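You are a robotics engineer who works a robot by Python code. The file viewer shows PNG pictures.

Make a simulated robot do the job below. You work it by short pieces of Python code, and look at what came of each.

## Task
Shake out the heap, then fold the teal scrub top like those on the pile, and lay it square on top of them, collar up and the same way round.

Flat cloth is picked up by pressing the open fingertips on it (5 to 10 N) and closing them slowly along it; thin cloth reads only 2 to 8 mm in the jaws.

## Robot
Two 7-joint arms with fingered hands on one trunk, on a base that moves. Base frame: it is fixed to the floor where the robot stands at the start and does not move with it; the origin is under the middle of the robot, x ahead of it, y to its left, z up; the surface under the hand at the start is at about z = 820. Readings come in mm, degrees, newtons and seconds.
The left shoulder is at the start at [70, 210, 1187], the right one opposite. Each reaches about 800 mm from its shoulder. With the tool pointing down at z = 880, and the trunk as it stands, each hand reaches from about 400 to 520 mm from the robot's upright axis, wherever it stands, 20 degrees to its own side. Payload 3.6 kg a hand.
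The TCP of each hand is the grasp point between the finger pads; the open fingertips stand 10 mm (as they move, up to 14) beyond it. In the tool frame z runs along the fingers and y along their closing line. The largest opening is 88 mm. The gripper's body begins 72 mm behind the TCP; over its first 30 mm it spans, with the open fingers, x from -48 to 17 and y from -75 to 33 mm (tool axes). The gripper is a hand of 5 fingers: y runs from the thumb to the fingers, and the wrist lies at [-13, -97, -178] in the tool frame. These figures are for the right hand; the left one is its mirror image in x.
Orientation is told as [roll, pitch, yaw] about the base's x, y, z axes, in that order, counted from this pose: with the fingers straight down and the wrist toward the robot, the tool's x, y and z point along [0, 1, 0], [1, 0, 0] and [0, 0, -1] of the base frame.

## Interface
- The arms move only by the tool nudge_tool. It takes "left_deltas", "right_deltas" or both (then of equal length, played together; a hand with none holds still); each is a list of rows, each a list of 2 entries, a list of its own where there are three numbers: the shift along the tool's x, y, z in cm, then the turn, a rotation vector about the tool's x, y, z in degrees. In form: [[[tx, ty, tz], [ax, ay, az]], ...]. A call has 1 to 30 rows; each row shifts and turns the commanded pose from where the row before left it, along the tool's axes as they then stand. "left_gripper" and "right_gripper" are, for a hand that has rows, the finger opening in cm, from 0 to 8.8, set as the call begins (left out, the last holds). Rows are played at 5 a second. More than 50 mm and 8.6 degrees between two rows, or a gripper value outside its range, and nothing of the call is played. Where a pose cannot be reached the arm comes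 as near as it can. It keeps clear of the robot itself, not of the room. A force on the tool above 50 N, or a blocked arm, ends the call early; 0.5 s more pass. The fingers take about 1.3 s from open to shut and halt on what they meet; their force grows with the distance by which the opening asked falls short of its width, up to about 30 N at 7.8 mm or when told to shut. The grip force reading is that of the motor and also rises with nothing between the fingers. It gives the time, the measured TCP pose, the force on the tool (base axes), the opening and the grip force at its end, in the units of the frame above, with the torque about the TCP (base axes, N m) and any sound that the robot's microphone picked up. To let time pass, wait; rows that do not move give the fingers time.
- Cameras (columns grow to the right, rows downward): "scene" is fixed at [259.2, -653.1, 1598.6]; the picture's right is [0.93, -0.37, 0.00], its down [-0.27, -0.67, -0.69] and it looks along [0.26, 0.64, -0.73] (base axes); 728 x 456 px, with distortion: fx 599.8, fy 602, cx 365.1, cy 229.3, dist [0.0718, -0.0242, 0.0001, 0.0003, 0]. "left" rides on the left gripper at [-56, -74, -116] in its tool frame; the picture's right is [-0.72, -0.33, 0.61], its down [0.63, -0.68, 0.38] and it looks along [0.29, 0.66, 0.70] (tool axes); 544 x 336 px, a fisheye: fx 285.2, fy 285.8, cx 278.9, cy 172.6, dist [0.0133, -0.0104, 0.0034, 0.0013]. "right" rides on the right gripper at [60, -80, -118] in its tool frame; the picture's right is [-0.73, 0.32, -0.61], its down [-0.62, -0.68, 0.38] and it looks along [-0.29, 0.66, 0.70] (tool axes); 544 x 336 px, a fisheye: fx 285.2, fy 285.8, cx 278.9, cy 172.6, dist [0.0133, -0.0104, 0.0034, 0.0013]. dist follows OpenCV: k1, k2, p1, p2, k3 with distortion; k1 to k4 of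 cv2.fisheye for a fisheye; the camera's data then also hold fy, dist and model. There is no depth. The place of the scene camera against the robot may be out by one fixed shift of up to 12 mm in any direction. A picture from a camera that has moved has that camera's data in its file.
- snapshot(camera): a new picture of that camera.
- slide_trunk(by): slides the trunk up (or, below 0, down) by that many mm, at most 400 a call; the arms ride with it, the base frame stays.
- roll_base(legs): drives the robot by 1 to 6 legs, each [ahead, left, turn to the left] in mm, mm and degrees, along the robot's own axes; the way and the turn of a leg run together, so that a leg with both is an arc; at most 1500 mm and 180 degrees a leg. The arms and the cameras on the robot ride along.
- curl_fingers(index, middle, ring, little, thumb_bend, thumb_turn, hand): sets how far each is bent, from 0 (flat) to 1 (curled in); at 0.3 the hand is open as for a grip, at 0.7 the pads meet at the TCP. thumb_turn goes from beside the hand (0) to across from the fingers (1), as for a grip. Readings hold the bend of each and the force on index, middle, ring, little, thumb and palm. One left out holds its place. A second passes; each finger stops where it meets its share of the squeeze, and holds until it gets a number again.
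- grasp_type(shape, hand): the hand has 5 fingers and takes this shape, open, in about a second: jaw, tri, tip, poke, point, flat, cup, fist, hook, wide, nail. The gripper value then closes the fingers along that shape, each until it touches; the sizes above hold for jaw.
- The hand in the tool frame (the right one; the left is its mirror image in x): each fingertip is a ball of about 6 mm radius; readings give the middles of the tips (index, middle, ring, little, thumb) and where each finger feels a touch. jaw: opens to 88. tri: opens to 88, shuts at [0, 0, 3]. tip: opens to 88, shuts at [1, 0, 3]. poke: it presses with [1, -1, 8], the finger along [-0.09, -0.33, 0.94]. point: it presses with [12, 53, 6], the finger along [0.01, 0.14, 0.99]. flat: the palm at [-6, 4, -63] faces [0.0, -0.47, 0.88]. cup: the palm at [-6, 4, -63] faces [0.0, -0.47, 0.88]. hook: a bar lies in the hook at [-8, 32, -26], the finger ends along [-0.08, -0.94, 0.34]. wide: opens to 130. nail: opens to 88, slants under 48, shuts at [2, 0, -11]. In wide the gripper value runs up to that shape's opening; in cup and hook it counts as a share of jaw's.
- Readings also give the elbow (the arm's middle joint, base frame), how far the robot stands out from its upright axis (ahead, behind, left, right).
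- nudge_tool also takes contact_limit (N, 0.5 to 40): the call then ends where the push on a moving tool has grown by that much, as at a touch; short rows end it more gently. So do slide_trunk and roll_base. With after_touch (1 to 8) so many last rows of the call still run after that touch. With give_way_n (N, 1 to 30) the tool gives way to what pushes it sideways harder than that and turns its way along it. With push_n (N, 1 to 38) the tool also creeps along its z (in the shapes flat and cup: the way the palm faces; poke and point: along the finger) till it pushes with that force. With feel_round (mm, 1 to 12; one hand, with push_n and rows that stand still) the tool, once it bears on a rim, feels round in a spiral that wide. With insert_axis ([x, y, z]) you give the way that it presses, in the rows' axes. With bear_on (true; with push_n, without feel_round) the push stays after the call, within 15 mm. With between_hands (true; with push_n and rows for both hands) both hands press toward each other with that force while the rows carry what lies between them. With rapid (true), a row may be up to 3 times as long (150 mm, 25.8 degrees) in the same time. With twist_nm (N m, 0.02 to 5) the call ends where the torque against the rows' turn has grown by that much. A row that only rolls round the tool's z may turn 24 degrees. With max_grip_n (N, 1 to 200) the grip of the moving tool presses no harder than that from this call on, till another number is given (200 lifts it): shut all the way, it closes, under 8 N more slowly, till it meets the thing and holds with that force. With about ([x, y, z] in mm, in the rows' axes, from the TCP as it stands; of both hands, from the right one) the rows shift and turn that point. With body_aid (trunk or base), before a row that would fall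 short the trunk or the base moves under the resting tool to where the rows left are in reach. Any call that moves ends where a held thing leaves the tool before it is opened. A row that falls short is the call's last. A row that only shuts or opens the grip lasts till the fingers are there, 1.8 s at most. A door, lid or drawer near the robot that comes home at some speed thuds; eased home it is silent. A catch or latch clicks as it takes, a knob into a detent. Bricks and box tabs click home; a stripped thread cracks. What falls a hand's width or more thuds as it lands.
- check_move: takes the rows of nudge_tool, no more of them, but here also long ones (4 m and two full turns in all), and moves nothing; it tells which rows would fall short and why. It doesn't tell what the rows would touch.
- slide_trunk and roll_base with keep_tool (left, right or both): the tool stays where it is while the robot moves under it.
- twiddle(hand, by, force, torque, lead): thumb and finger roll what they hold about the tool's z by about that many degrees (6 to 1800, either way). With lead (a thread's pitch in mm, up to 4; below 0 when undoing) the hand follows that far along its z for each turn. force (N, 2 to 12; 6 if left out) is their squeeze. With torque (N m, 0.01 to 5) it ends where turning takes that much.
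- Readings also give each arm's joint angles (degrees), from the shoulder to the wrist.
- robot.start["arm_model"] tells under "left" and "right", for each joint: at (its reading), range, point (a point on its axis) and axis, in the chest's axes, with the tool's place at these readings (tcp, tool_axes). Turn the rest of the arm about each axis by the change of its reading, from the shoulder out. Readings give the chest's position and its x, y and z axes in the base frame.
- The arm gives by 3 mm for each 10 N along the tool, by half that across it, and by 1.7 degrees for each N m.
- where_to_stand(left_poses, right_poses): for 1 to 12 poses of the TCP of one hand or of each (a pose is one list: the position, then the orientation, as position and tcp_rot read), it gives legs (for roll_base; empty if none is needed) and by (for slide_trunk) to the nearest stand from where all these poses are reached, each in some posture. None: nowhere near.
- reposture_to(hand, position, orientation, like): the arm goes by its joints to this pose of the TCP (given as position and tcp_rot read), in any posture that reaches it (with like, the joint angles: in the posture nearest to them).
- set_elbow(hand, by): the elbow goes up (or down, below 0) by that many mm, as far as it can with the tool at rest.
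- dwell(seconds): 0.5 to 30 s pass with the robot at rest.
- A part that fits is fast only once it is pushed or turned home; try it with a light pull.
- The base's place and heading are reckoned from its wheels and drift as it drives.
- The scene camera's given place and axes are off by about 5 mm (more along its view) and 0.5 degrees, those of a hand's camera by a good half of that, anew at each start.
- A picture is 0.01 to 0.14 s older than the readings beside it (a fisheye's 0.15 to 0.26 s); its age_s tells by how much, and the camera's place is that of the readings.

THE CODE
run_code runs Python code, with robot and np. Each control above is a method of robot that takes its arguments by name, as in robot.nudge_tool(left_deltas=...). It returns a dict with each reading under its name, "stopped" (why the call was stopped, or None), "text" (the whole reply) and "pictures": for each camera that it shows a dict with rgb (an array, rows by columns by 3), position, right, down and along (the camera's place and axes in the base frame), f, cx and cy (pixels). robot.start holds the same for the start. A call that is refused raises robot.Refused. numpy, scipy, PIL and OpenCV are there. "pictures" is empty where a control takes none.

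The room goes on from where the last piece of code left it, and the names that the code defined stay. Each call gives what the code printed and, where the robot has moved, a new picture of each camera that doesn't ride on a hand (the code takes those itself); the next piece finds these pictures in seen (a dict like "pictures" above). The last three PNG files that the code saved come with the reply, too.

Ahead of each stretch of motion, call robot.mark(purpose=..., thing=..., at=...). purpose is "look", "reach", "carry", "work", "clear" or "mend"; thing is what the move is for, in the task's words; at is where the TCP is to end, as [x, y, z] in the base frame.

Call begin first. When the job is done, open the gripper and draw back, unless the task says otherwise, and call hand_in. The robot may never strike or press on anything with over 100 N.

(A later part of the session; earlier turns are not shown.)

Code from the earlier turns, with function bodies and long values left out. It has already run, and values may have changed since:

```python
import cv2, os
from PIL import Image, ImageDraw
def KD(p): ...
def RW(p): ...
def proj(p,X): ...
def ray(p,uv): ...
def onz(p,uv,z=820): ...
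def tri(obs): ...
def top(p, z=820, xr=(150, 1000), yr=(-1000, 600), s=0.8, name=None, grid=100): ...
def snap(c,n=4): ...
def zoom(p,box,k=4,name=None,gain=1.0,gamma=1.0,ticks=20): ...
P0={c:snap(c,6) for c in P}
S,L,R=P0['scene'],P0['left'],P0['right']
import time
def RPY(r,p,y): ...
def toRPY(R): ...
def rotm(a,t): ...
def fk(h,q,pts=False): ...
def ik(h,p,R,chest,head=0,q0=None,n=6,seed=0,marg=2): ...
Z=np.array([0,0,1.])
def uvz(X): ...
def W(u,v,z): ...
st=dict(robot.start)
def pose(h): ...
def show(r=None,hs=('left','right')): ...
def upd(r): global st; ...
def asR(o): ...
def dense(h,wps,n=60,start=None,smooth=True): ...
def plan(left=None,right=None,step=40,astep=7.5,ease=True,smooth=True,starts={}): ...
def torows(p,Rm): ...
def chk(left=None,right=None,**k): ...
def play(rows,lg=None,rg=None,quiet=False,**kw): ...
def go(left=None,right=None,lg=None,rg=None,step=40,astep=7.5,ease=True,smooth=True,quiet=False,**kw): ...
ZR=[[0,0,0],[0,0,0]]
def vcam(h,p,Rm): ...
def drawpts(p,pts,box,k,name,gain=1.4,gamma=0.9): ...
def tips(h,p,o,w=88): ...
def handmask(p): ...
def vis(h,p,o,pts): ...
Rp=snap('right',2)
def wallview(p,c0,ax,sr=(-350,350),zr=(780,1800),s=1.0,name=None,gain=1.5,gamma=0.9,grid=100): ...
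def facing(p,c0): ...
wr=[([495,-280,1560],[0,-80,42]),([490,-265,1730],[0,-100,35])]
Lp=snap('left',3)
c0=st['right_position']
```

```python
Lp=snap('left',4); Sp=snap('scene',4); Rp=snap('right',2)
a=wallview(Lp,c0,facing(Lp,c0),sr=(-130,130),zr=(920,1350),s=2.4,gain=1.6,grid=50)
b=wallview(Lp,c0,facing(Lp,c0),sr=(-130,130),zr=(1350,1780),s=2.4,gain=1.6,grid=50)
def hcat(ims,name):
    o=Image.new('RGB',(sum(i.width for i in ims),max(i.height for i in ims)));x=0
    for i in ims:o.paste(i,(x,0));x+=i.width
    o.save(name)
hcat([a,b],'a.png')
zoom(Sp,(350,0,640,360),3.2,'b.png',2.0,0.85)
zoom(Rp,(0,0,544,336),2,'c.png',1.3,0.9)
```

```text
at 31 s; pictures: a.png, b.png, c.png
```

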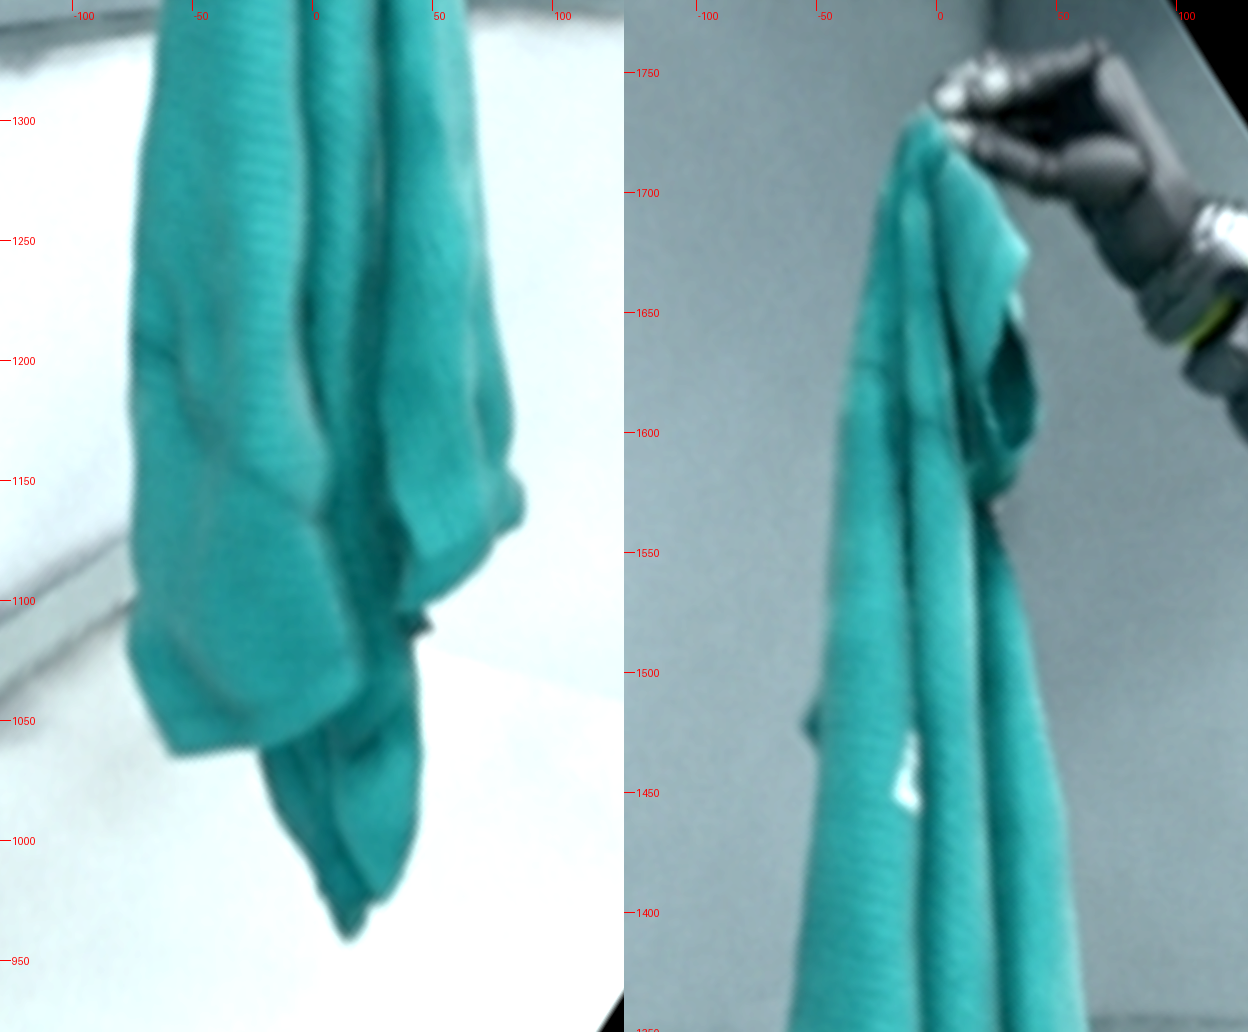

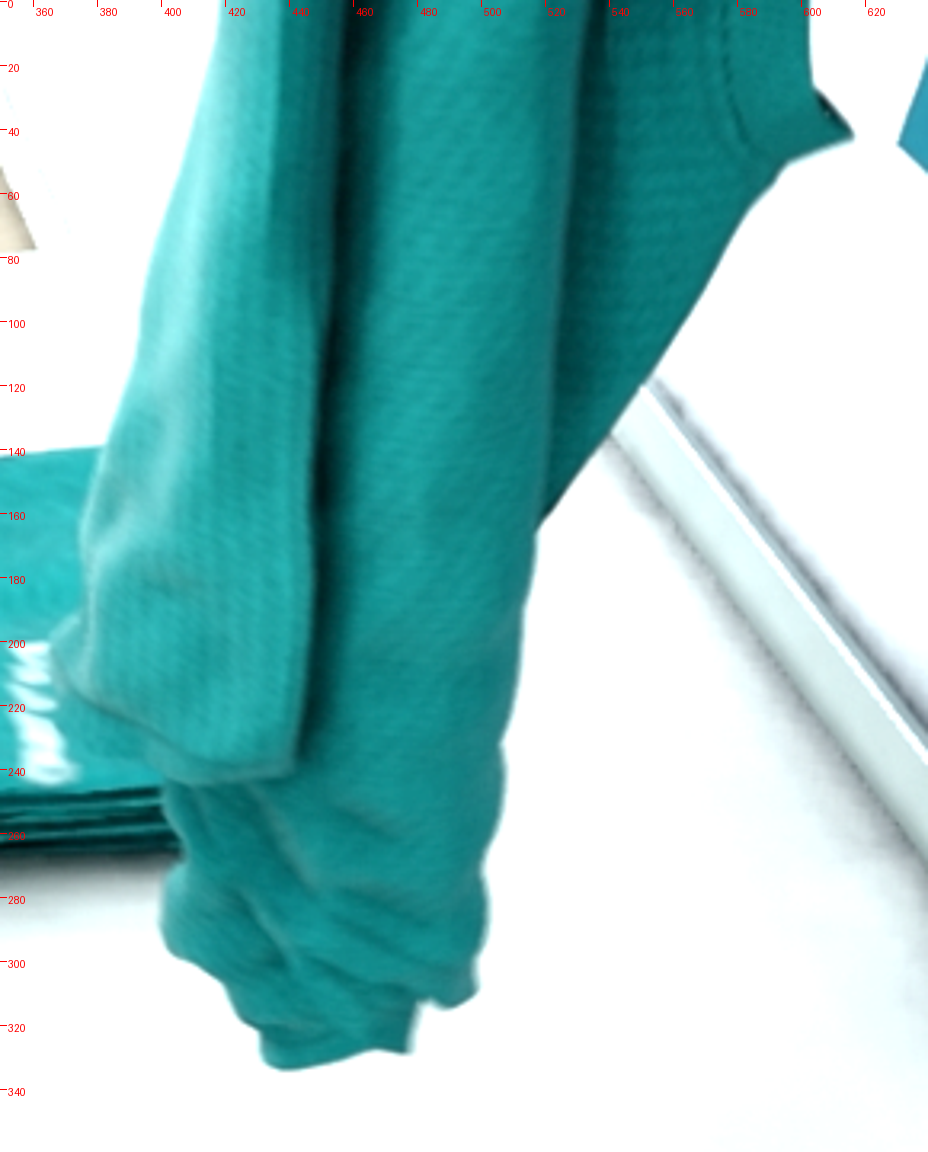

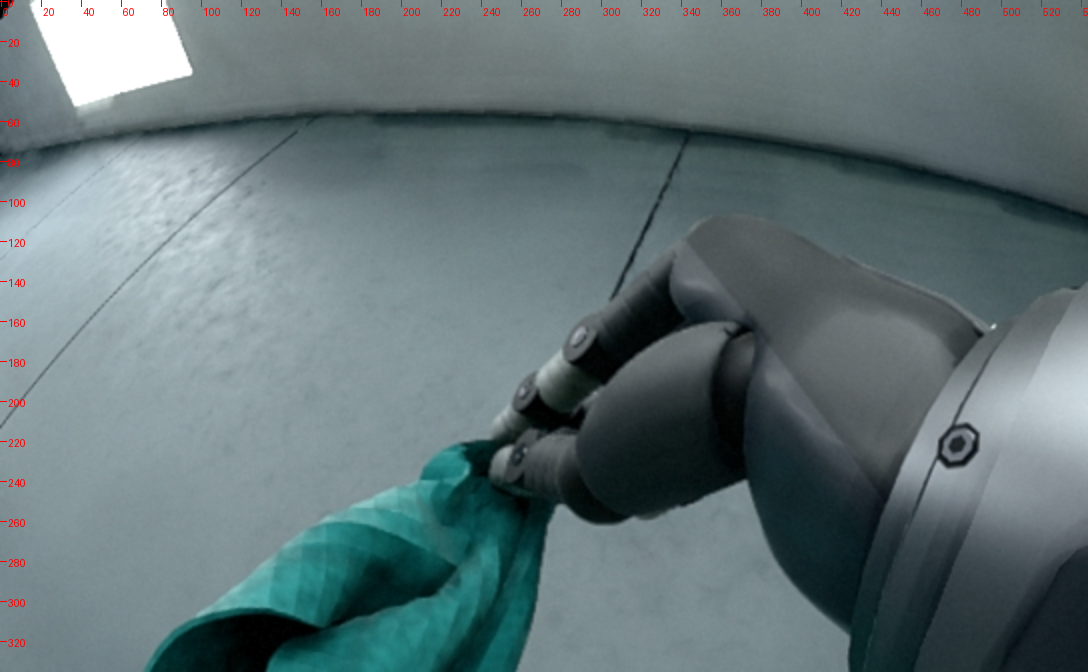

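```python
def wallpt(p,c0,a,z): return np.array([c0[0],c0[1],0])+a*facing(p,c0)+z*Z
def rayto(p,X,ts): d=X-p['position']; d/=np.linalg.norm(d); return p['position']+np.array(ts)[:,None]*d
print(Lp['position'],facing(Lp,c0))
print('upper collar tip ray',rayto(Lp,wallpt(Lp,c0,-55,1478),[550,600,650,700]).round())
for z in (1360,1340,1320,1300,1280): print('lower tip',onz(Sp,[(615,42)],z).round(),'shoulder',onz(Sp,[(517,165)],z-150).round())
chest=np.array(st['chest position'])
for pos in ([450,-200,1650],[400,-150,1650],[420,-100,1640]):
  for o in ([0,-85,90],[0,-85,110],[0,-85,130],[0,-100,120],[0,-60,110]):
    e,q=ik('right',pos,RPY(*o),chest,q0=st['right_joint angles'],n=3); print(pos,o,round(e,1),q.round())
for o in ([-90,0,0],[-90,0,-30],[-90,0,30],[-60,0,0],[-60,0,-30]):
    e,q=ik('left',[450,-80,1130],RPY(*o),chest,q0=[20,40,0,90,0,0,0],n=3); print(o,round(e,1),q.round(),(fk('left',q,True)[2][3]+chest).round())
```

```text
[ 294.7  300.1 1389.4] [-0.9394792  -0.34260593  0.        ]
upper collar tip ray [[ 527. -192. 1470.]
 [ 548. -236. 1477.]
 [ 570. -281. 1485.]
 [ 591. -326. 1492.]]
lower tip [[ 592. -332. 1360.]] shoulder [[ 568. -286. 1210.]]
lower tip [[ 620. -305. 1340.]] shoulder [[ 583. -267. 1190.]]
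lower tip [[ 647. -278. 1320.]] shoulder [[ 599. -248. 1170.]]
lower tip [[ 675. -252. 1300.]] shoulder [[ 615. -229. 1150.]]
lower tip [[ 703. -225. 1280.]] shoulder [[ 631. -210. 1130.]]
[450, -200, 1650] [0, -85, 90] 0.0 [ 69.  30.   1.  88. 132. -63. -25.]
[450, -200, 1650] [0, -85, 110] 0.0 [ 76.  26.  -5.  71. 149. -76. -30.]
[450, -200, 1650] [0, -85, 130] 20.8 [ 81.  31. -28.  66.   0.  79. 141.]
[450, -200, 1650] [0, -100, 120] 0.0 [ 70.  11.   8.  76. 145. -72. -23.]
[450, -200, 1650] [0, -60, 110] 31.7 [105.  49. -62.  67.   0.  79. 130.]
[400, -150, 1650] [0, -85, 90] 0.0 [ 65.  27.   2. 104. 124. -54. -14.]
[400, -150, 1650] [0, -85, 110] 0.0 [ 70.  20.  -0.  91. 139. -66. -20.]
[400, -150, 1650] [0, -85, 130] 0.0 [ 75.  13.  -3.  77. 152. -78. -22.]
[400, -150, 1650] [0, -100, 120] 0.0 [ 63.   8.   5.  94. 141. -60. -19.]
[400, -150, 1650] [0, -60, 110] 0.0 [111.  49. -68.  74.   4.  78. 129.]
[420, -100, 1640] [0, -85, 90] 0.0 [ 65.  25.  -7. 104. 123. -47. -19.]
[420, -100, 1640] [0, -85, 110] 0.0 [ 70.  15.  -5.  89. 137. -64. -25.]
[420, -100, 1640] [0, -85, 130] 0.0 [ 75.  10.  -9.  74. 151. -77. -29.]
[420, -100, 1640] [0, -100, 120] 0.0 [ 63.   4.   0.  91. 141. -59. -26.]
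[420, -100, 1640] [0, -60, 110] 0.0 [ 92.  31. -32.  74. 152. -78. -34.]
[-90, 0, 0] 0.0 [ 12.  23. -46. 108.  47. -10.  68.] [ 153.  310. 1095.]
[-90, 0, -30] 0.0 [ 26.  20. -44.  88. 118. -43.   6.] [ 221.  298. 1121.]
[-90, 0, 30] 0.0 [-11.  -2. -35. 113. -41. -18. 122.] [  36.  184. 1071.]
[-60, 0, 0] 0.0 [ 22.  23. -49. 119.  21. -48.  84.] [ 200.  311. 1114.]
[-60, 0, -30] 0.0 [ 39.  27. -54. 101.  81. -43.  35.] [ 261.  330. 1164.]
at 31 s; pictures: none, as the robot has not moved
```

```python
robot.mark(purpose="reach",thing="free shoulder of the scrub top",at=[430,-90,1140])
e,q=ik('left',[500,70,1150],RPY(-90,0,-25),chest,q0=[26,20,-44,88,118,-43,6],n=3); print(e,q.round())
try:
    r=upd(robot.reposture_to(hand='left',position=[500,70,1150],orientation=[-90,0,-25],like=q.round(1).tolist())); show(r,('left',))
except robot.Refused as ex: print('refused',ex)
wr=[([460,-215,1700],[0,-90,85]),([415,-170,1675],[0,-95,127])]
r=chk(right=wr,astep=5)
```

```text
0.0010806312261096237 [ 24.  30. -27.  84. 124. -58.   5.]
t 34.5 stopped None base [0.2, 2.1, -0.1] chest [3.5, -0.9, 1377.0]
  left [499.8, 70.3, 1150.0] uvz [ 486.  137. 1150.] [-90.0, 0.2, -25.0] F [-5.4, 0.9, -0.1] w 87.6 g 0.1 ff [0.1, 0.0, 0.0, 0.0, 0.0, 0.0] 
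     q [25.3, 33.0, -30.6, 84.5, 128.2, -56.1, 3.2] el [206.0, 365.0, 1148.0]
19 rows: every row is in reach
right fingertips at the last pose, as now bent (base frame): [[409.0, -170.0, 1675.0], [420.0, -160.0, 1677.0], [433.0, -155.0, 1673.0], [449.0, -155.0, 1674.0], [412.0, -166.0, 1667.0]]
at 35 s; pictures: scene
```

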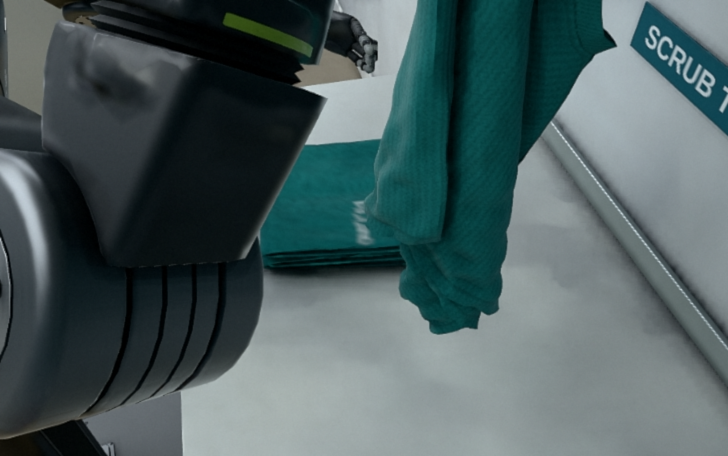

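```python
La=snap('left',1)
go(right=wr,astep=5)
time.sleep(3)
Lp=snap('left',1); Sp=snap('scene',1); c0=st['right_position']
wallview(Lp,c0,facing(Lp,c0),sr=(-250,250),zr=(850,1500),s=1.6,name='a.png',grid=50); zoom(Lp,(0,0,544,336),2,'b.png',1.3,0.9); zoom(La,(0,0,544,336),2,'c.png',1.3,0.9)
```

```text
t 40.0 stopped None base [0.2, 2.1, -0.1] chest [4.4, 0.1, 1376.4]
  right [414.8, -169.5, 1675.0] uvz [ 434. -112. 1675.] [-179.4, -85.0, -53.6] F [-4.8, -1.1, -2.4] w 0.0 g 29.6 ff [0.0, 0.1, 0.0, 0.1, 0.0, 0.0] 
     q [73.3, 11.6, 1.6, 79.6, 149.8, -69.0, -20.2] el [366.0, -273.0, 1318.0]
  >> right joints allow a turn about the tool's z of: [110.0, -20.0]
at 43 s; pictures: scene, a.png, b.png, c.png
```

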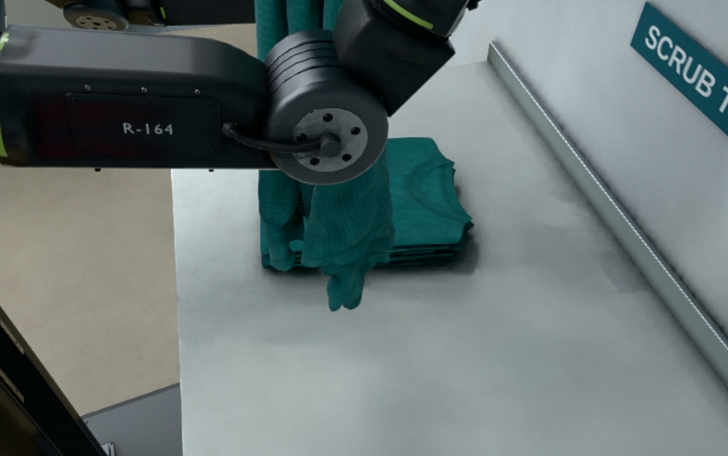

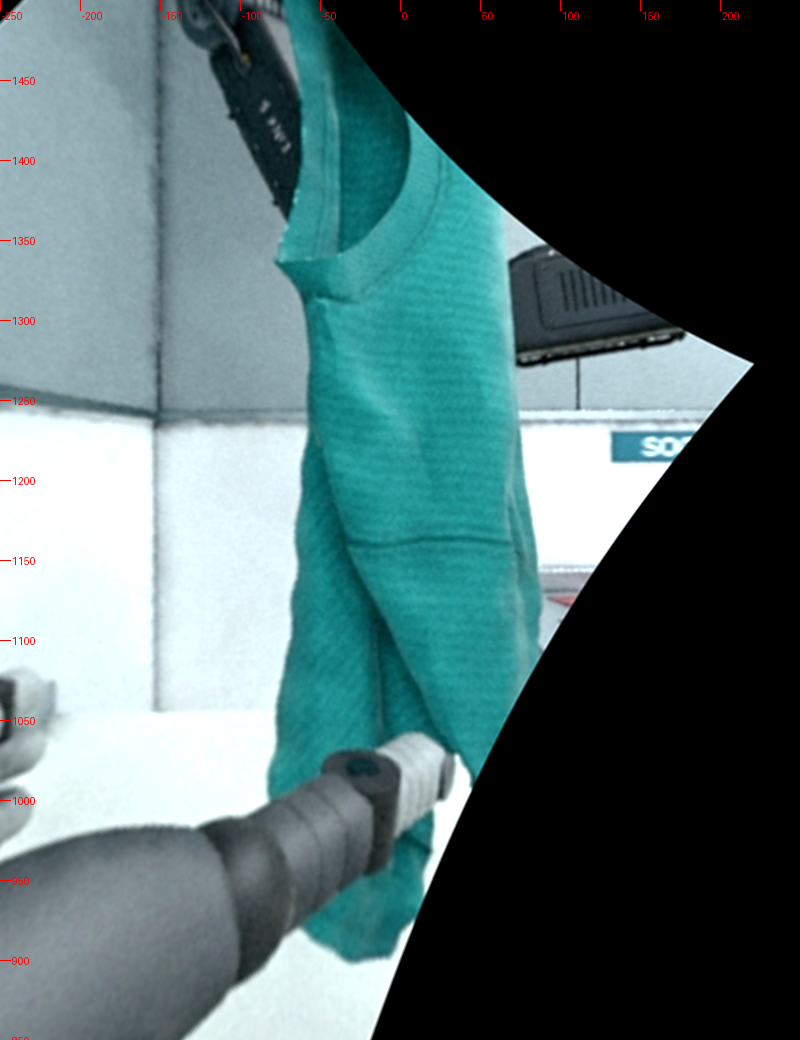

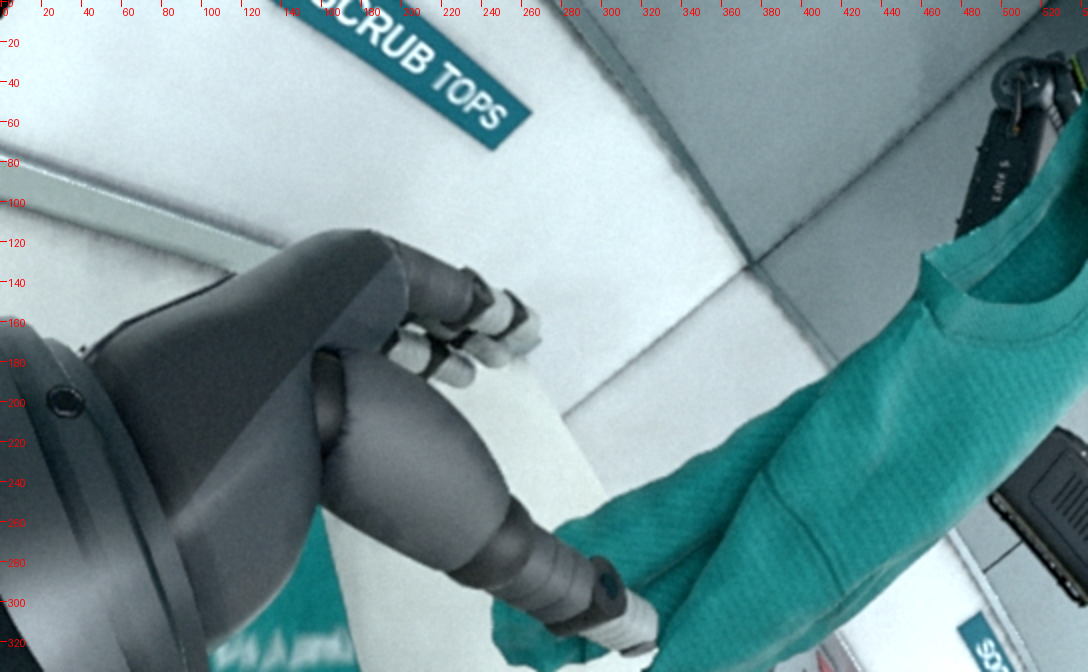

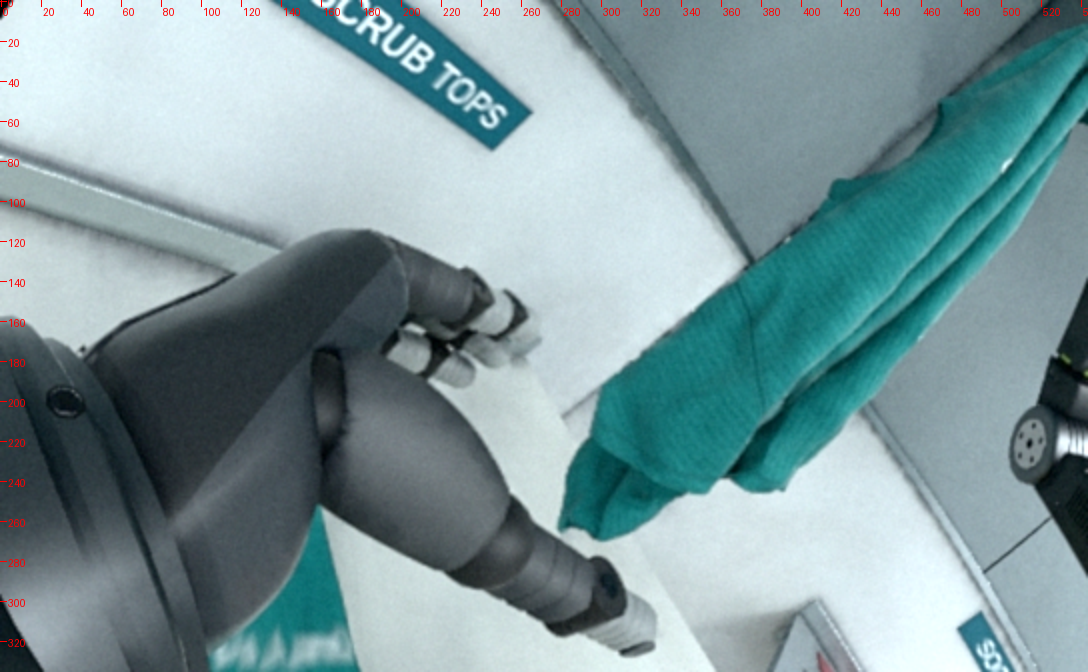

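```python
L1=snap('left',1); time.sleep(0.5); L2=snap('left',1)
print(np.abs(L1['rgb'].astype(int)-L2['rgb']).mean(), np.abs(L1['rgb'].astype(int)-Lp['rgb']).mean())
zoom(L2,(320,90,544,336),4,'a.png',1.5,0.9)
wl=[([525,-15,1160],[-85,0,-42])]
r=chk(left=wl)
if 'every row' in r['text']:
    go(left=wl)
    L3=snap('left',1); zoom(L3,(260,60,544,336),3.6,'b.png',1.5,0.9)
```

```text
2.0556795634920637 2.821346507352941
4 rows: every row is in reach
left fingertips at the last pose, as now bent (base frame): [[560.0, -50.0, 1165.0], [560.0, -51.0, 1151.0], [563.0, -48.0, 1137.0], [573.0, -34.0, 1126.0], [487.0, 17.0, 1160.0]]
t 44.6 stopped None base [0.2, 2.1, -0.1] chest [4.9, -0.4, 1376.4]
  left [524.3, -16.0, 1160.3] uvz [ 522.   54. 1160.] [-85.1, -0.4, -42.1] F [-4.6, -0.1, 0.3] w 87.6 g 0.1 ff [0.0, 0.0, 0.0, 0.0, 0.1, 0.0] 
     q [44.1, 17.3, -40.0, 62.3, 123.1, -71.3, -0.2] el [294.0, 284.0, 1178.0]
  >> left joints allow a turn about the tool's z of: [20.0, -80.0]
at 45 s; pictures: scene, a.png, b.png
```

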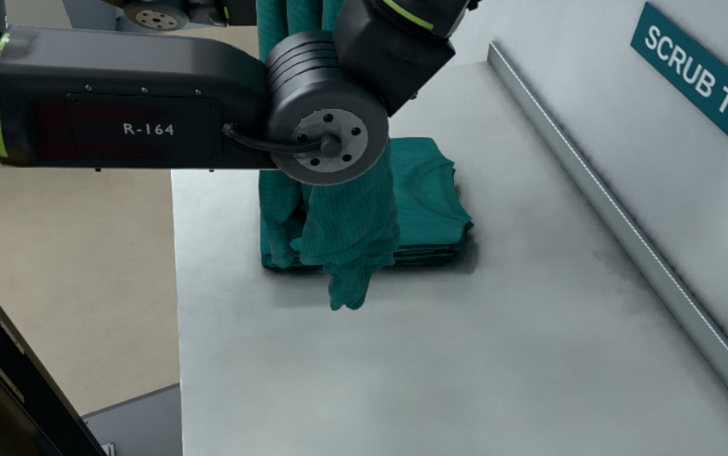

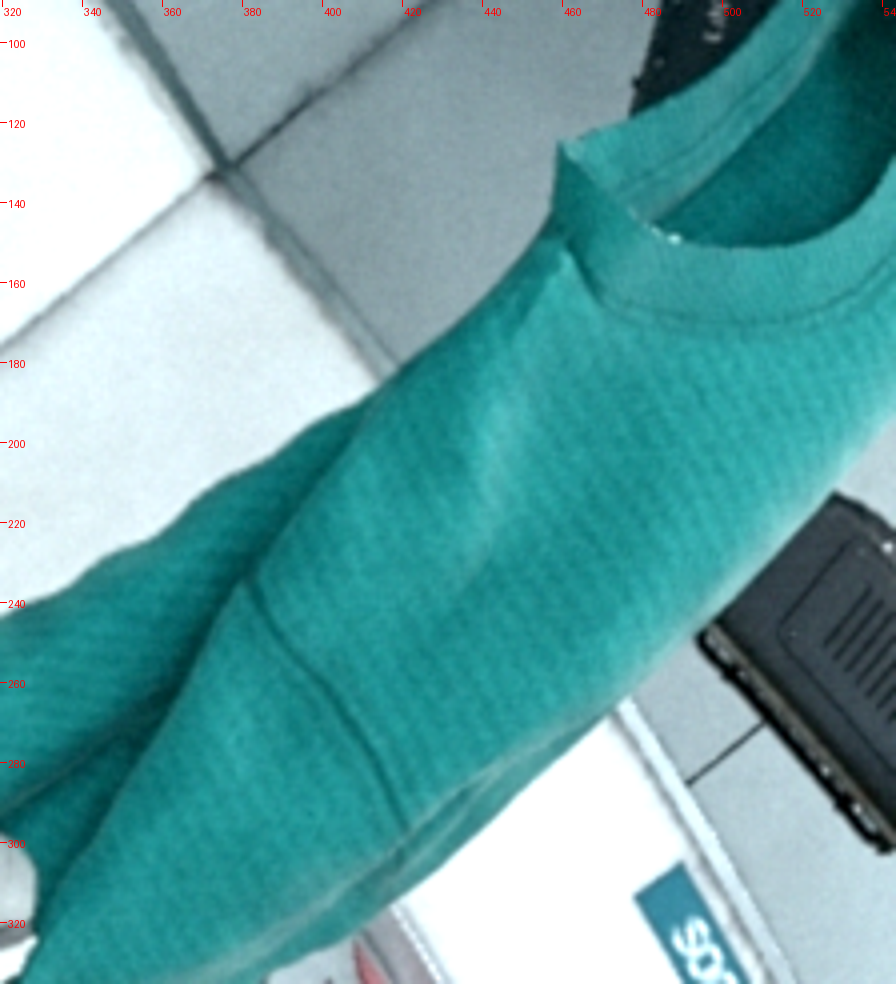

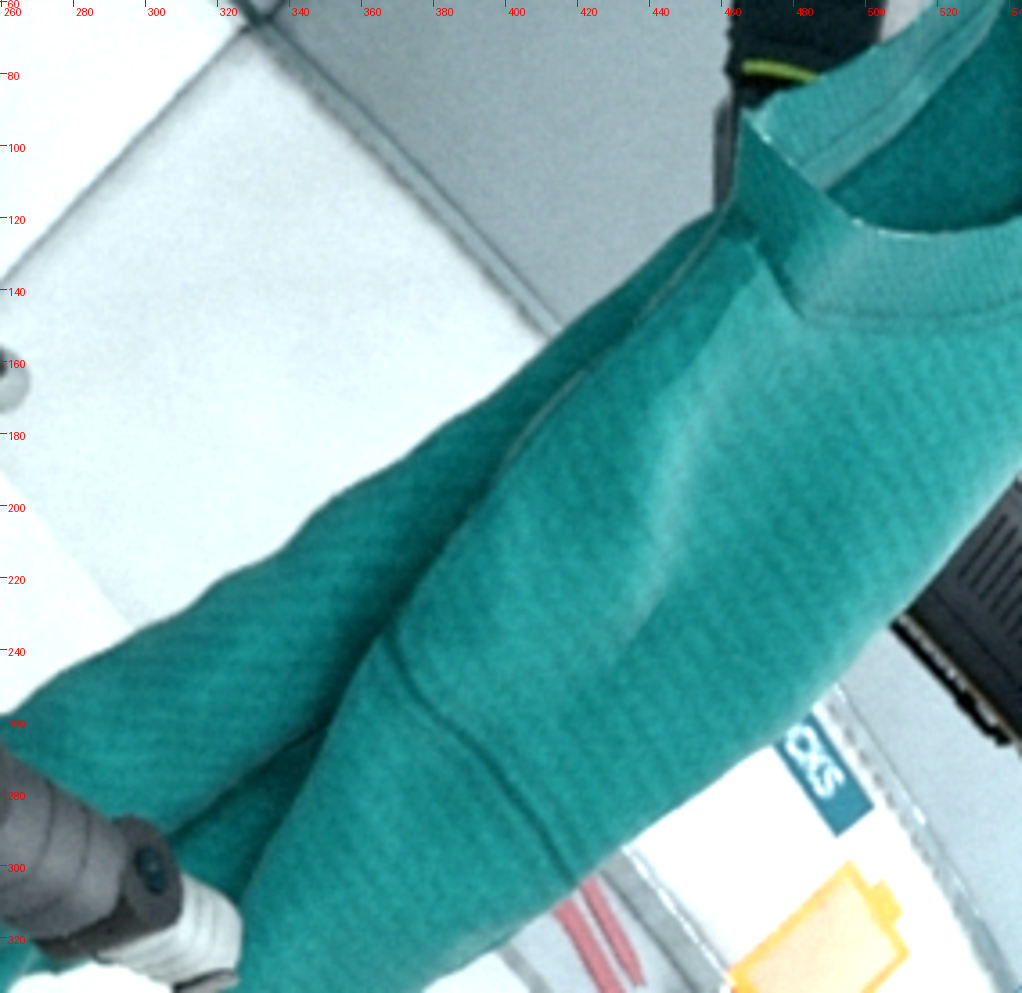

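```python
for nm,a,b in [('tip',(459,124.5),(465.5,89)),('band',(458,148),(461,118)),('crease',(461,152),(467,127)),('seam end',(380.5,234),(366,235)),('seam kink',(389,250),(377,257)),('seam mid',(402,263),(393,270)),('seam far',(420,295),(420,305)),('front band',(470,166),(481,145))]:
    X,e=tri([(L2,a),(L3,b)]);print(nm,X.round(),np.round(e,1))
print(L2['position'],L3['position'])
```

```text
tip [ 493. -121. 1318.] [0.2 0.2]
band [ 473. -140. 1304.] [0.2 0.2]
crease [ 468. -125. 1300.] [0.6 0.6]
seam end [ 451. -136. 1166.] [0.5 0.5]
seam kink [ 432. -122. 1165.] [1.5 1.5]
seam mid [ 410. -122. 1168.] [2. 2.]
seam far [ 369. -106. 1168.] [0.7 0.7]
front band [ 449. -120. 1298.] [0.3 0.3]
[ 477.9  210.4 1217.1] [ 540.1  116.4 1237.5]
at 45 s; pictures: none, as the robot has not moved
```

```python
def azel(p,uv):
    d=ray(p,uv); return np.degrees(np.arctan2(d[:,1],d[:,0])).round(1),np.degrees(np.arcsin(d[:,2])).round(1)
print(azel(L2,[(410,189),(380,207),(357,224),(330,238)]))
print(azel(L3,[(410,157),(380,181),(350,199),(320,221),(290,240)]))
for a,b in [((357,224),(338,212)),((345,228),(322,220))]:
    print(tri([(L2,a),(L3,b)]))
chest=np.array(st['chest position'])
for o in ([-85,0,-50],[-85,0,-58],[-75,0,-58],[-75,0,-65],[-65,0,-65],[-65,0,-75]):
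    e,q=ik('left',[420,-132,1180],RPY(*o),chest,q0=st['left_joint angles'],n=1); print(o,round(e,1),q.round(),(fk('left',q,True)[2][3]+chest).round())
L4=snap('left',1); zoom(L4,(260,60,544,336),3.6,'b.png',1.5,0.9)
```

```text
(array([-90.9, -90. , -90. , -89.1]), array([  1.6,  -5.3, -10.9, -16.9]))
(array([-103.2, -102.8, -101.5, -101. , -100. ]), array([  1.4,  -6.2, -13. , -20.4, -27.4]))
(array([ 476.6393478 , -188.27742109, 1142.60317464]), [2.709163402757969, 2.7091634027578726])
(array([ 482.395156 , -181.4717025, 1125.7022811]), [1.5428069352801215, 1.5428069352800227])
[-85, 0, -50] 0.0 [ 42.  14. -55.  82. 121. -55.  10.] [ 289.  265. 1164.]
[-85, 0, -58] 0.0 [ 49.  12. -60.  73. 130. -62.   3.] [ 312.  251. 1186.]
[-75, 0, -58] 0.0 [ 53.  14. -64.  78. 125. -59.   4.] [ 324.  263. 1205.]
[-75, 0, -65] 0.0 [ 58.  11. -69.  69. 133. -66.  -3.] [ 339.  244. 1225.]
[-65, 0, -65] 0.0 [ 62.  13. -72.  75. 127. -62.  -1.] [ 347.  255. 1243.]
[-65, 0, -75] 0.0 [ 68.   7. -79.  62. 138. -72. -12.] [ 361.  222. 1269.]
at 45 s; pictures: b.png
```

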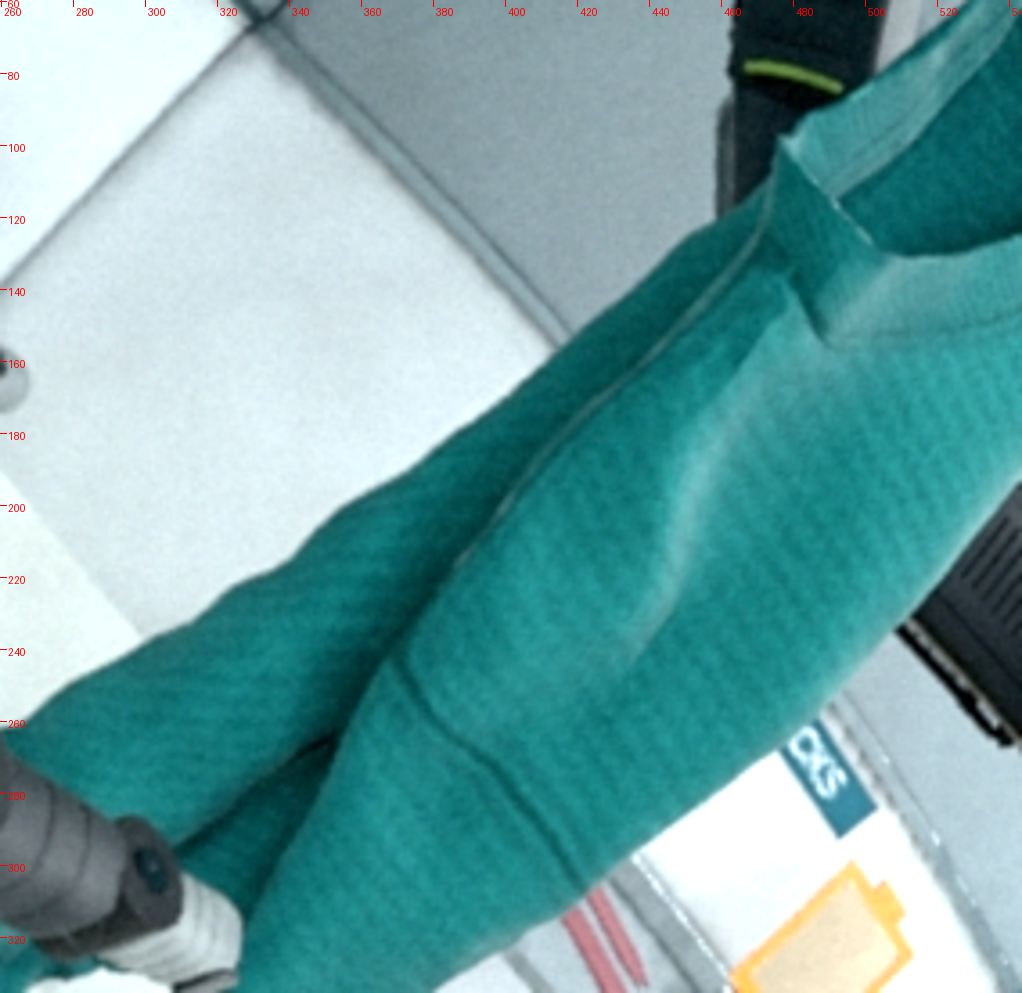

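```python
o=[-80,0,-62]; T=np.array([420,-131,1180.]); Rm=RPY(*o)
pre=T-Rm[:,2]*62
r=chk(left=[(pre,o),(T,o)])
if 'every row' in r['text']:
    go(left=[(pre,o)],lg=6.6)
    L5=snap('left',1); drawpts(L5,np.r_[tips('left',T,o,66),[[451,-136,1166]]],(160,40,544,336),3,'a.png')
```

```text
6 rows: every row is in reach
left fingertips at the last pose, as now bent (base frame): [[441.0, -175.0, 1184.0], [443.0, -176.0, 1170.0], [448.0, -173.0, 1157.0], [463.0, -163.0, 1147.0], [396.0, -87.0, 1179.0]]
t 46.7 stopped None base [0.2, 2.1, -0.1] chest [5.1, -0.9, 1377.4]
  left [474.6, -103.0, 1190.1] uvz [ 484.  -38. 1190.] [-80.1, 0.4, -61.9] F [-3.5, -0.9, 1.2] w 67.6 g 0.1 ff [0.1, 0.0, 0.0, 0.0, 0.1, 0.1] 
     q [58.7, 8.7, -60.8, 55.6, 133.2, -75.8, -4.0] el [340.0, 231.0, 1230.0]
  >> left joints allow a turn about the tool's z of: [10.0, -70.0]
at 47 s; pictures: scene, a.png
```

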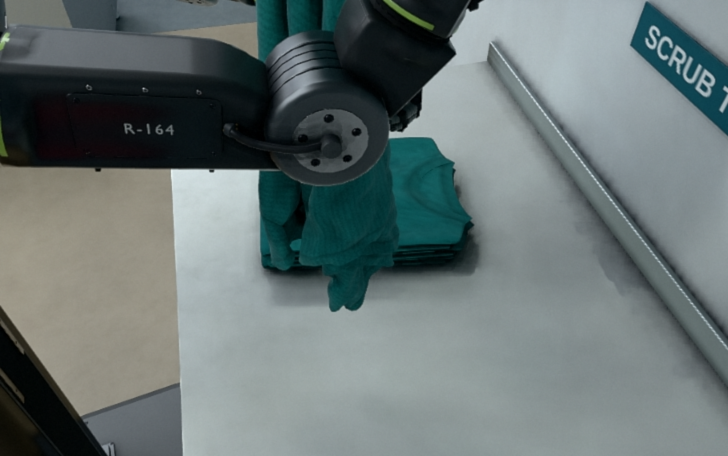

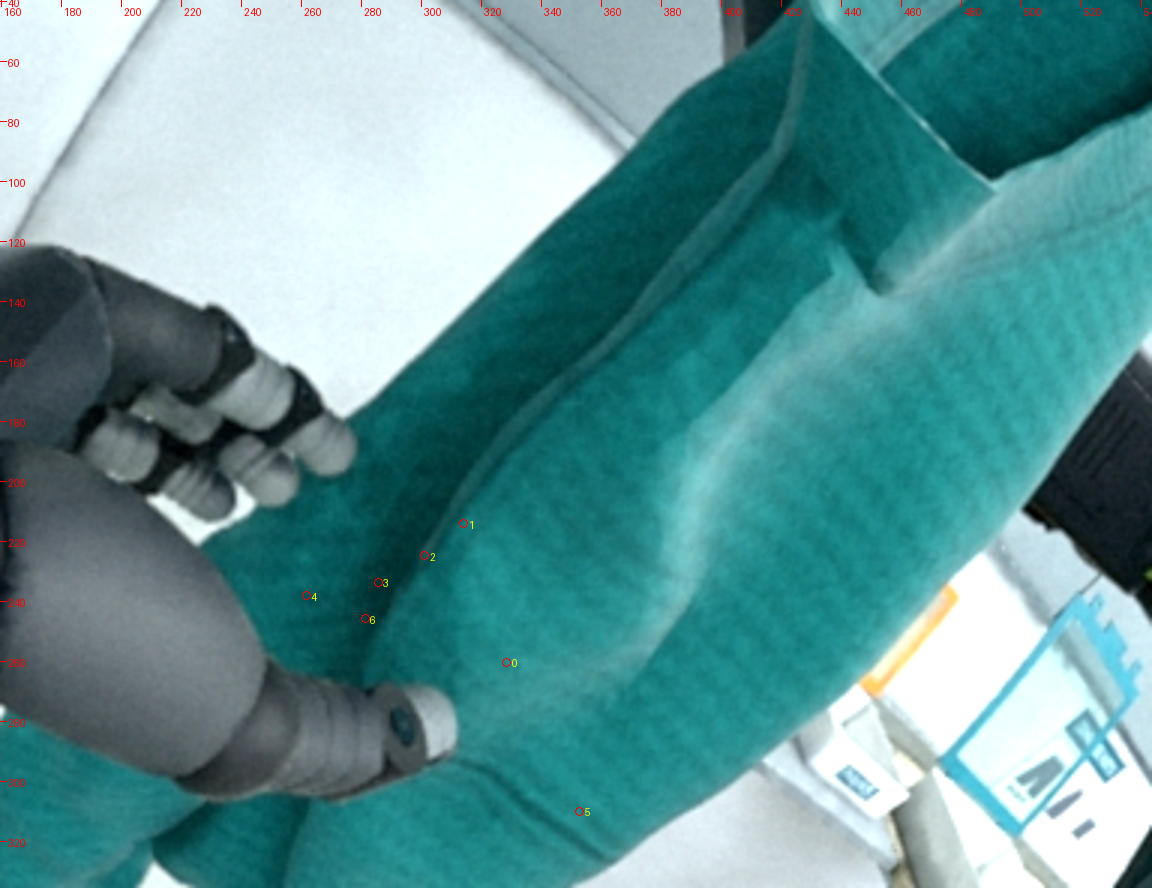

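```python
print(tri([(L4,(370,241)),(L5,(281,268))]), tri([(L4,(476,97)),(L5,(428,30))]))
T=np.array([416,-133,1176.])
go(left=[(T,o)],step=22)
L6=snap('left',1); zoom(L6,(160,40,544,336),3,'a.png',1.5,.9)
```

```text
(array([ 454.69909534, -108.5713471 , 1172.37340873]), [0.2790706463831925, 0.27907064638315615]) (array([ 478.56955629, -137.76865521, 1325.79190312]), [1.2492576477407809, 1.2492576477407686])
t 48.5 stopped None base [0.2, 2.1, -0.1] chest [4.7, -0.9, 1377.4]
  left [416.0, -132.5, 1176.1] uvz [ 430.  -76. 1176.] [-79.7, 0.0, -62.2] F [-3.4, -0.9, 0.8] w 67.8 g 0.0 ff [0.1, 0.0, 0.0, 0.1, 0.0, 0.0] 
     q [52.1, 11.5, -62.6, 72.1, 128.6, -65.5, 1.0] el [319.0, 246.0, 1200.0]
  >> left joints allow a turn about the tool's z of: [30.0, -90.0]
at 49 s; pictures: scene, a.png
```

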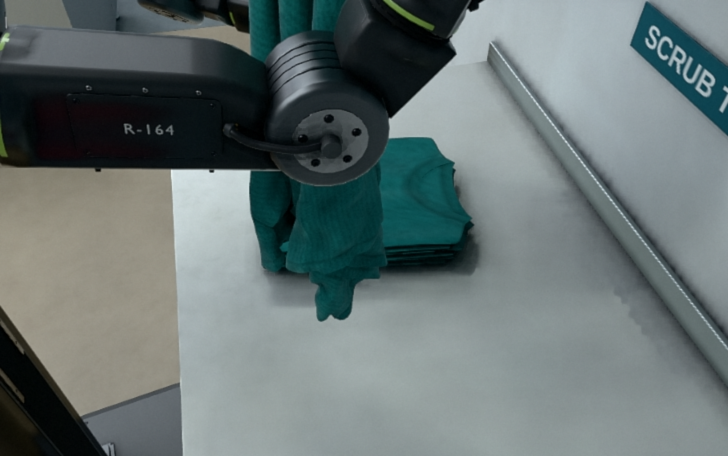

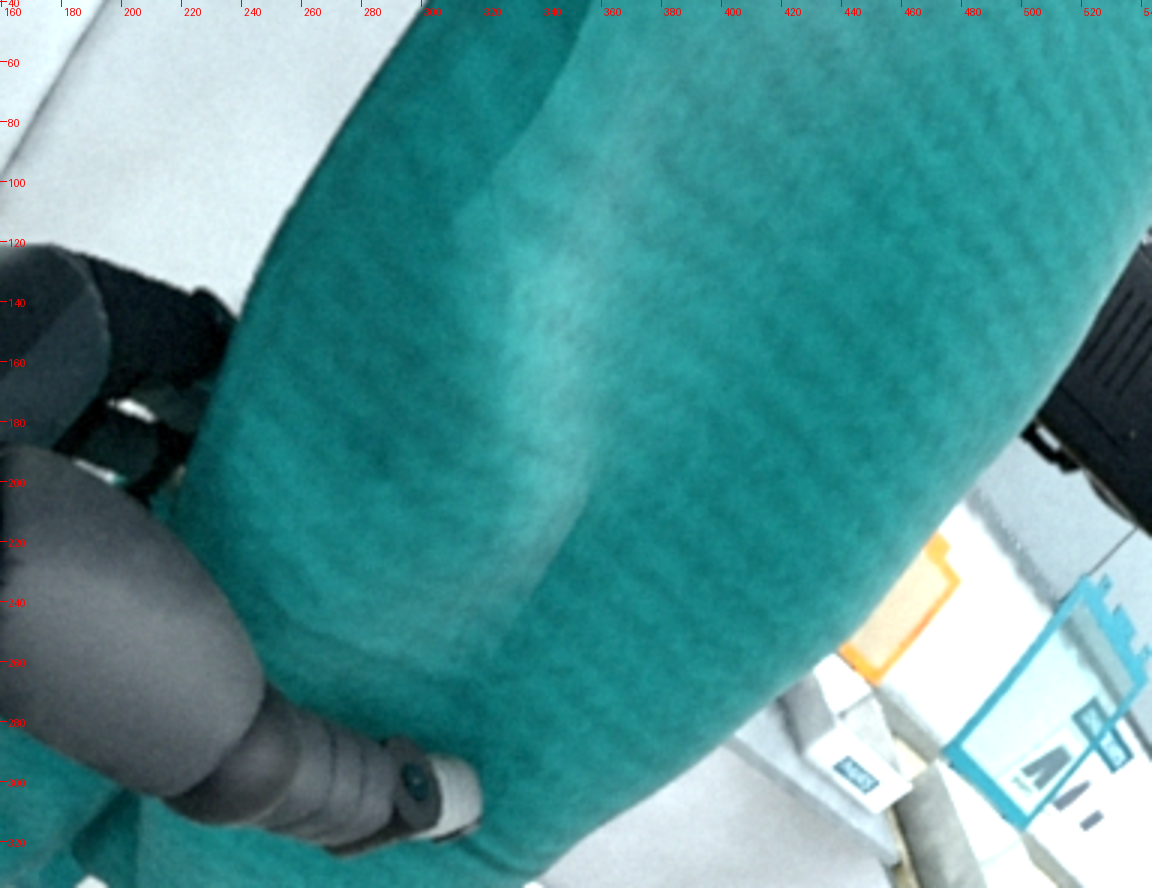

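```python
play({'left':[ZR]},lg=0)
L7=snap('left',1); zoom(L7,(0,0,544,336),2,'a.png',1.5,.9)
```

```text
t 52.5 stopped None base [0.2, 2.1, -0.1] chest [4.9, -0.9, 1377.4]
  left [416.3, -132.4, 1176.1] uvz [ 430.  -75. 1176.] [-79.7, 0.0, -62.2] F [-3.4, -0.5, 0.7] w 54.6 g 0.0 ff [0.0, 0.0, 0.1, 0.0, 0.1, 0.1] 
     q [52.1, 11.5, -62.6, 72.0, 128.7, -65.5, 1.0] el [319.0, 246.0, 1200.0]
  >> left joints allow a turn about the tool's z of: [30.0, -90.0]
at 53 s; pictures: scene, a.png
```

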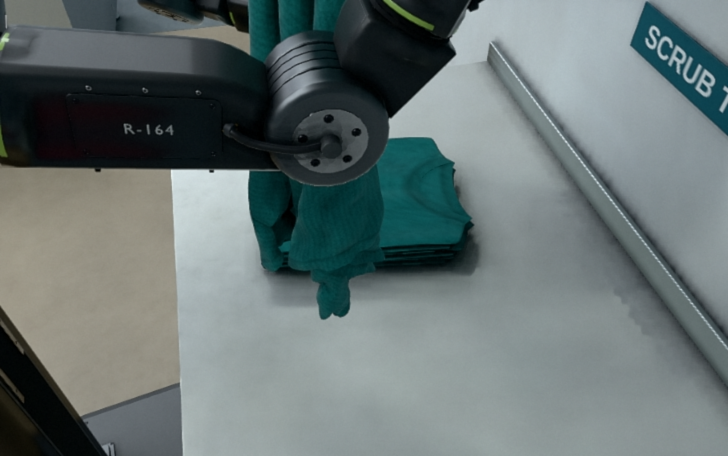

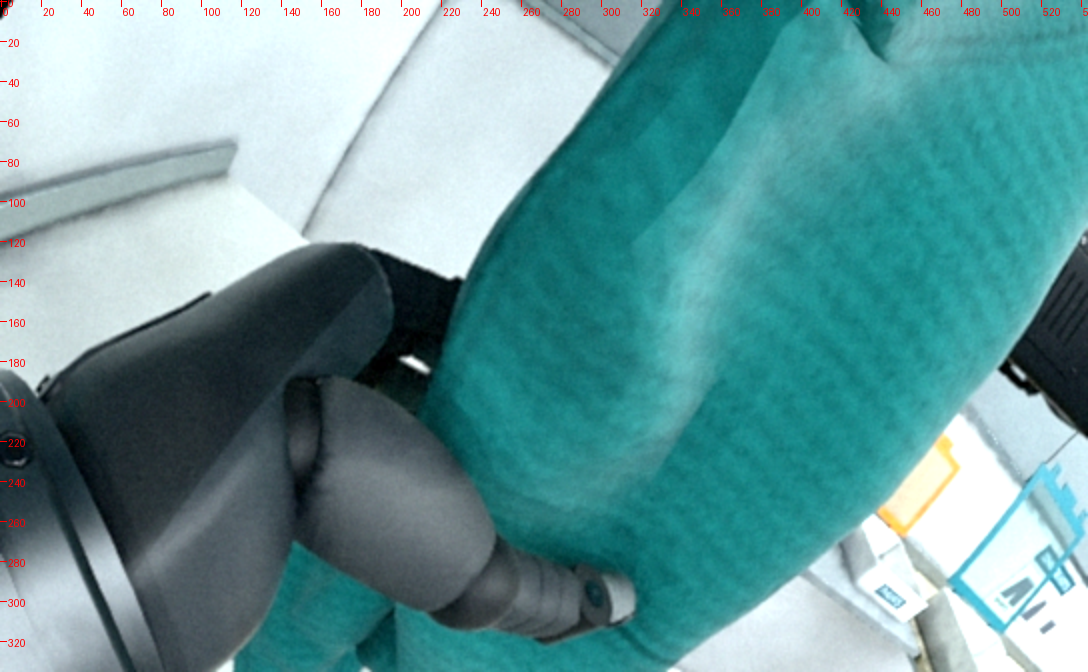

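```python
def shut(hs,maxn=4,n=8,**kw):
    for i in range(maxn):
        r=play({h:[ZR]*n for h in hs},lg=0 if 'left' in hs else None,rg=0 if 'right' in hs else None,quiet=True,**kw)
        print(r['t'],[(r[h+'_gripper_width'],r[h+'_gripper_force']) for h in hs])
        if all(r[h+'_gripper_force']>20 for h in hs): break
        n=5
    show(r,hs)
shut(['left'],n=10)
L7=snap('left',1); zoom(L7,(0,0,544,336),2,'a.png',1.5,.9)
```

```text
58.0 [(0.0, 29.6)]
t 58.0 stopped None base [0.2, 2.1, -0.1] chest [4.9, -0.9, 1377.4]
  left [416.3, -132.4, 1176.2] uvz [ 430.  -75. 1176.] [-79.7, 0.0, -62.2] F [-3.2, -0.5, 0.6] w 0.0 g 29.6 ff [0.1, 0.0, 0.1, 0.0, 0.1, 0.0] 
     q [52.1, 11.5, -62.6, 72.0, 128.7, -65.5, 0.9] el [319.0, 246.0, 1200.0]
  >> left joints allow a turn about the tool's z of: [30.0, -90.0]
at 58 s; pictures: scene, a.png
```

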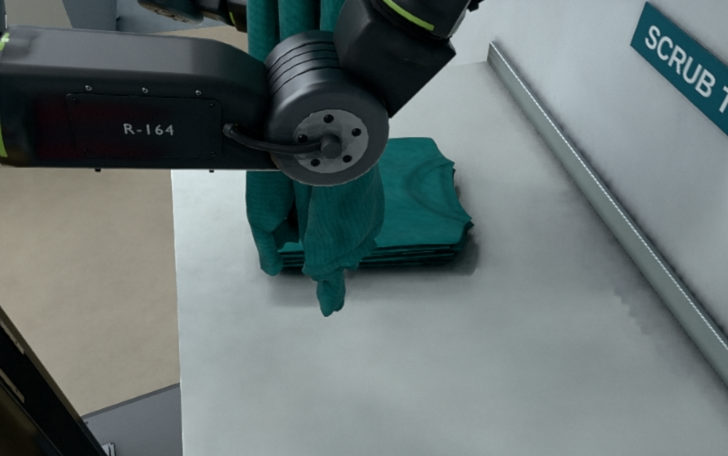

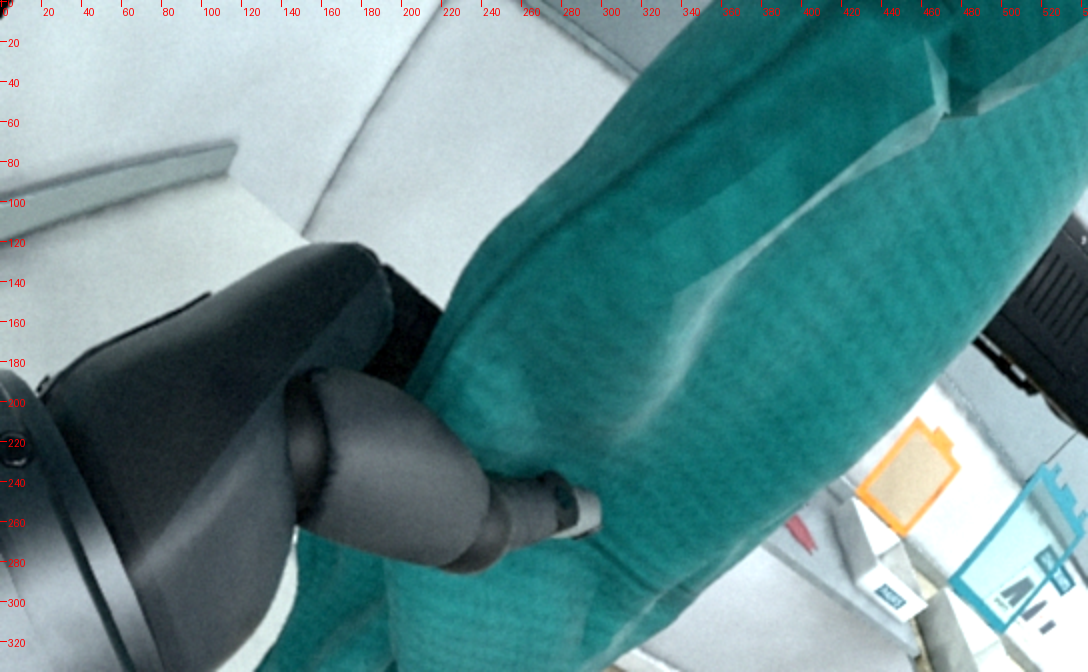

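```python
Sp=snap('scene',4)
a=zoom(Sp,(0,280,220,456),3,None,2.2,0.7); b=zoom(P0['scene'],(0,0,220,456),2.4,None,2.2,0.7)
hcat([a,b],'a.png')
for z in (100,200,300,400): print(z,onz(Sp,[(82,416),(181,384)],z).round())
print(azel(Sp,[(0,305),(60,390),(105,456)]))
for z in (950,1000,1050,1100): print(z,onz(S,[(77,275),(60,281)],z).round())
print(st['stands out'])
```

```text
100 [[-152.  318.  100.]
 [ 101.  312.  100.]]
200 [[-125.  253.  200.]
 [ 111.  248.  200.]]
300 [[-97. 188. 300.]
 [122. 183. 300.]]
400 [[-70. 123. 400.]
 [133. 119. 400.]]
(array([113. , 113.2, 113.6]), array([-43.8, -52.1, -58.6]))
950 [[ 89. -15. 950.]
 [ 67. -18. 950.]]
1000 [[ 102.  -65. 1000.]
 [  82.  -67. 1000.]]
1050 [[ 115. -114. 1050.]
 [  97. -116. 1050.]]
1100 [[ 128. -163. 1100.]
 [ 112. -165. 1100.]]
[590.0, 270.0, 320.0, 360.0]
at 59 s; pictures: a.png
```

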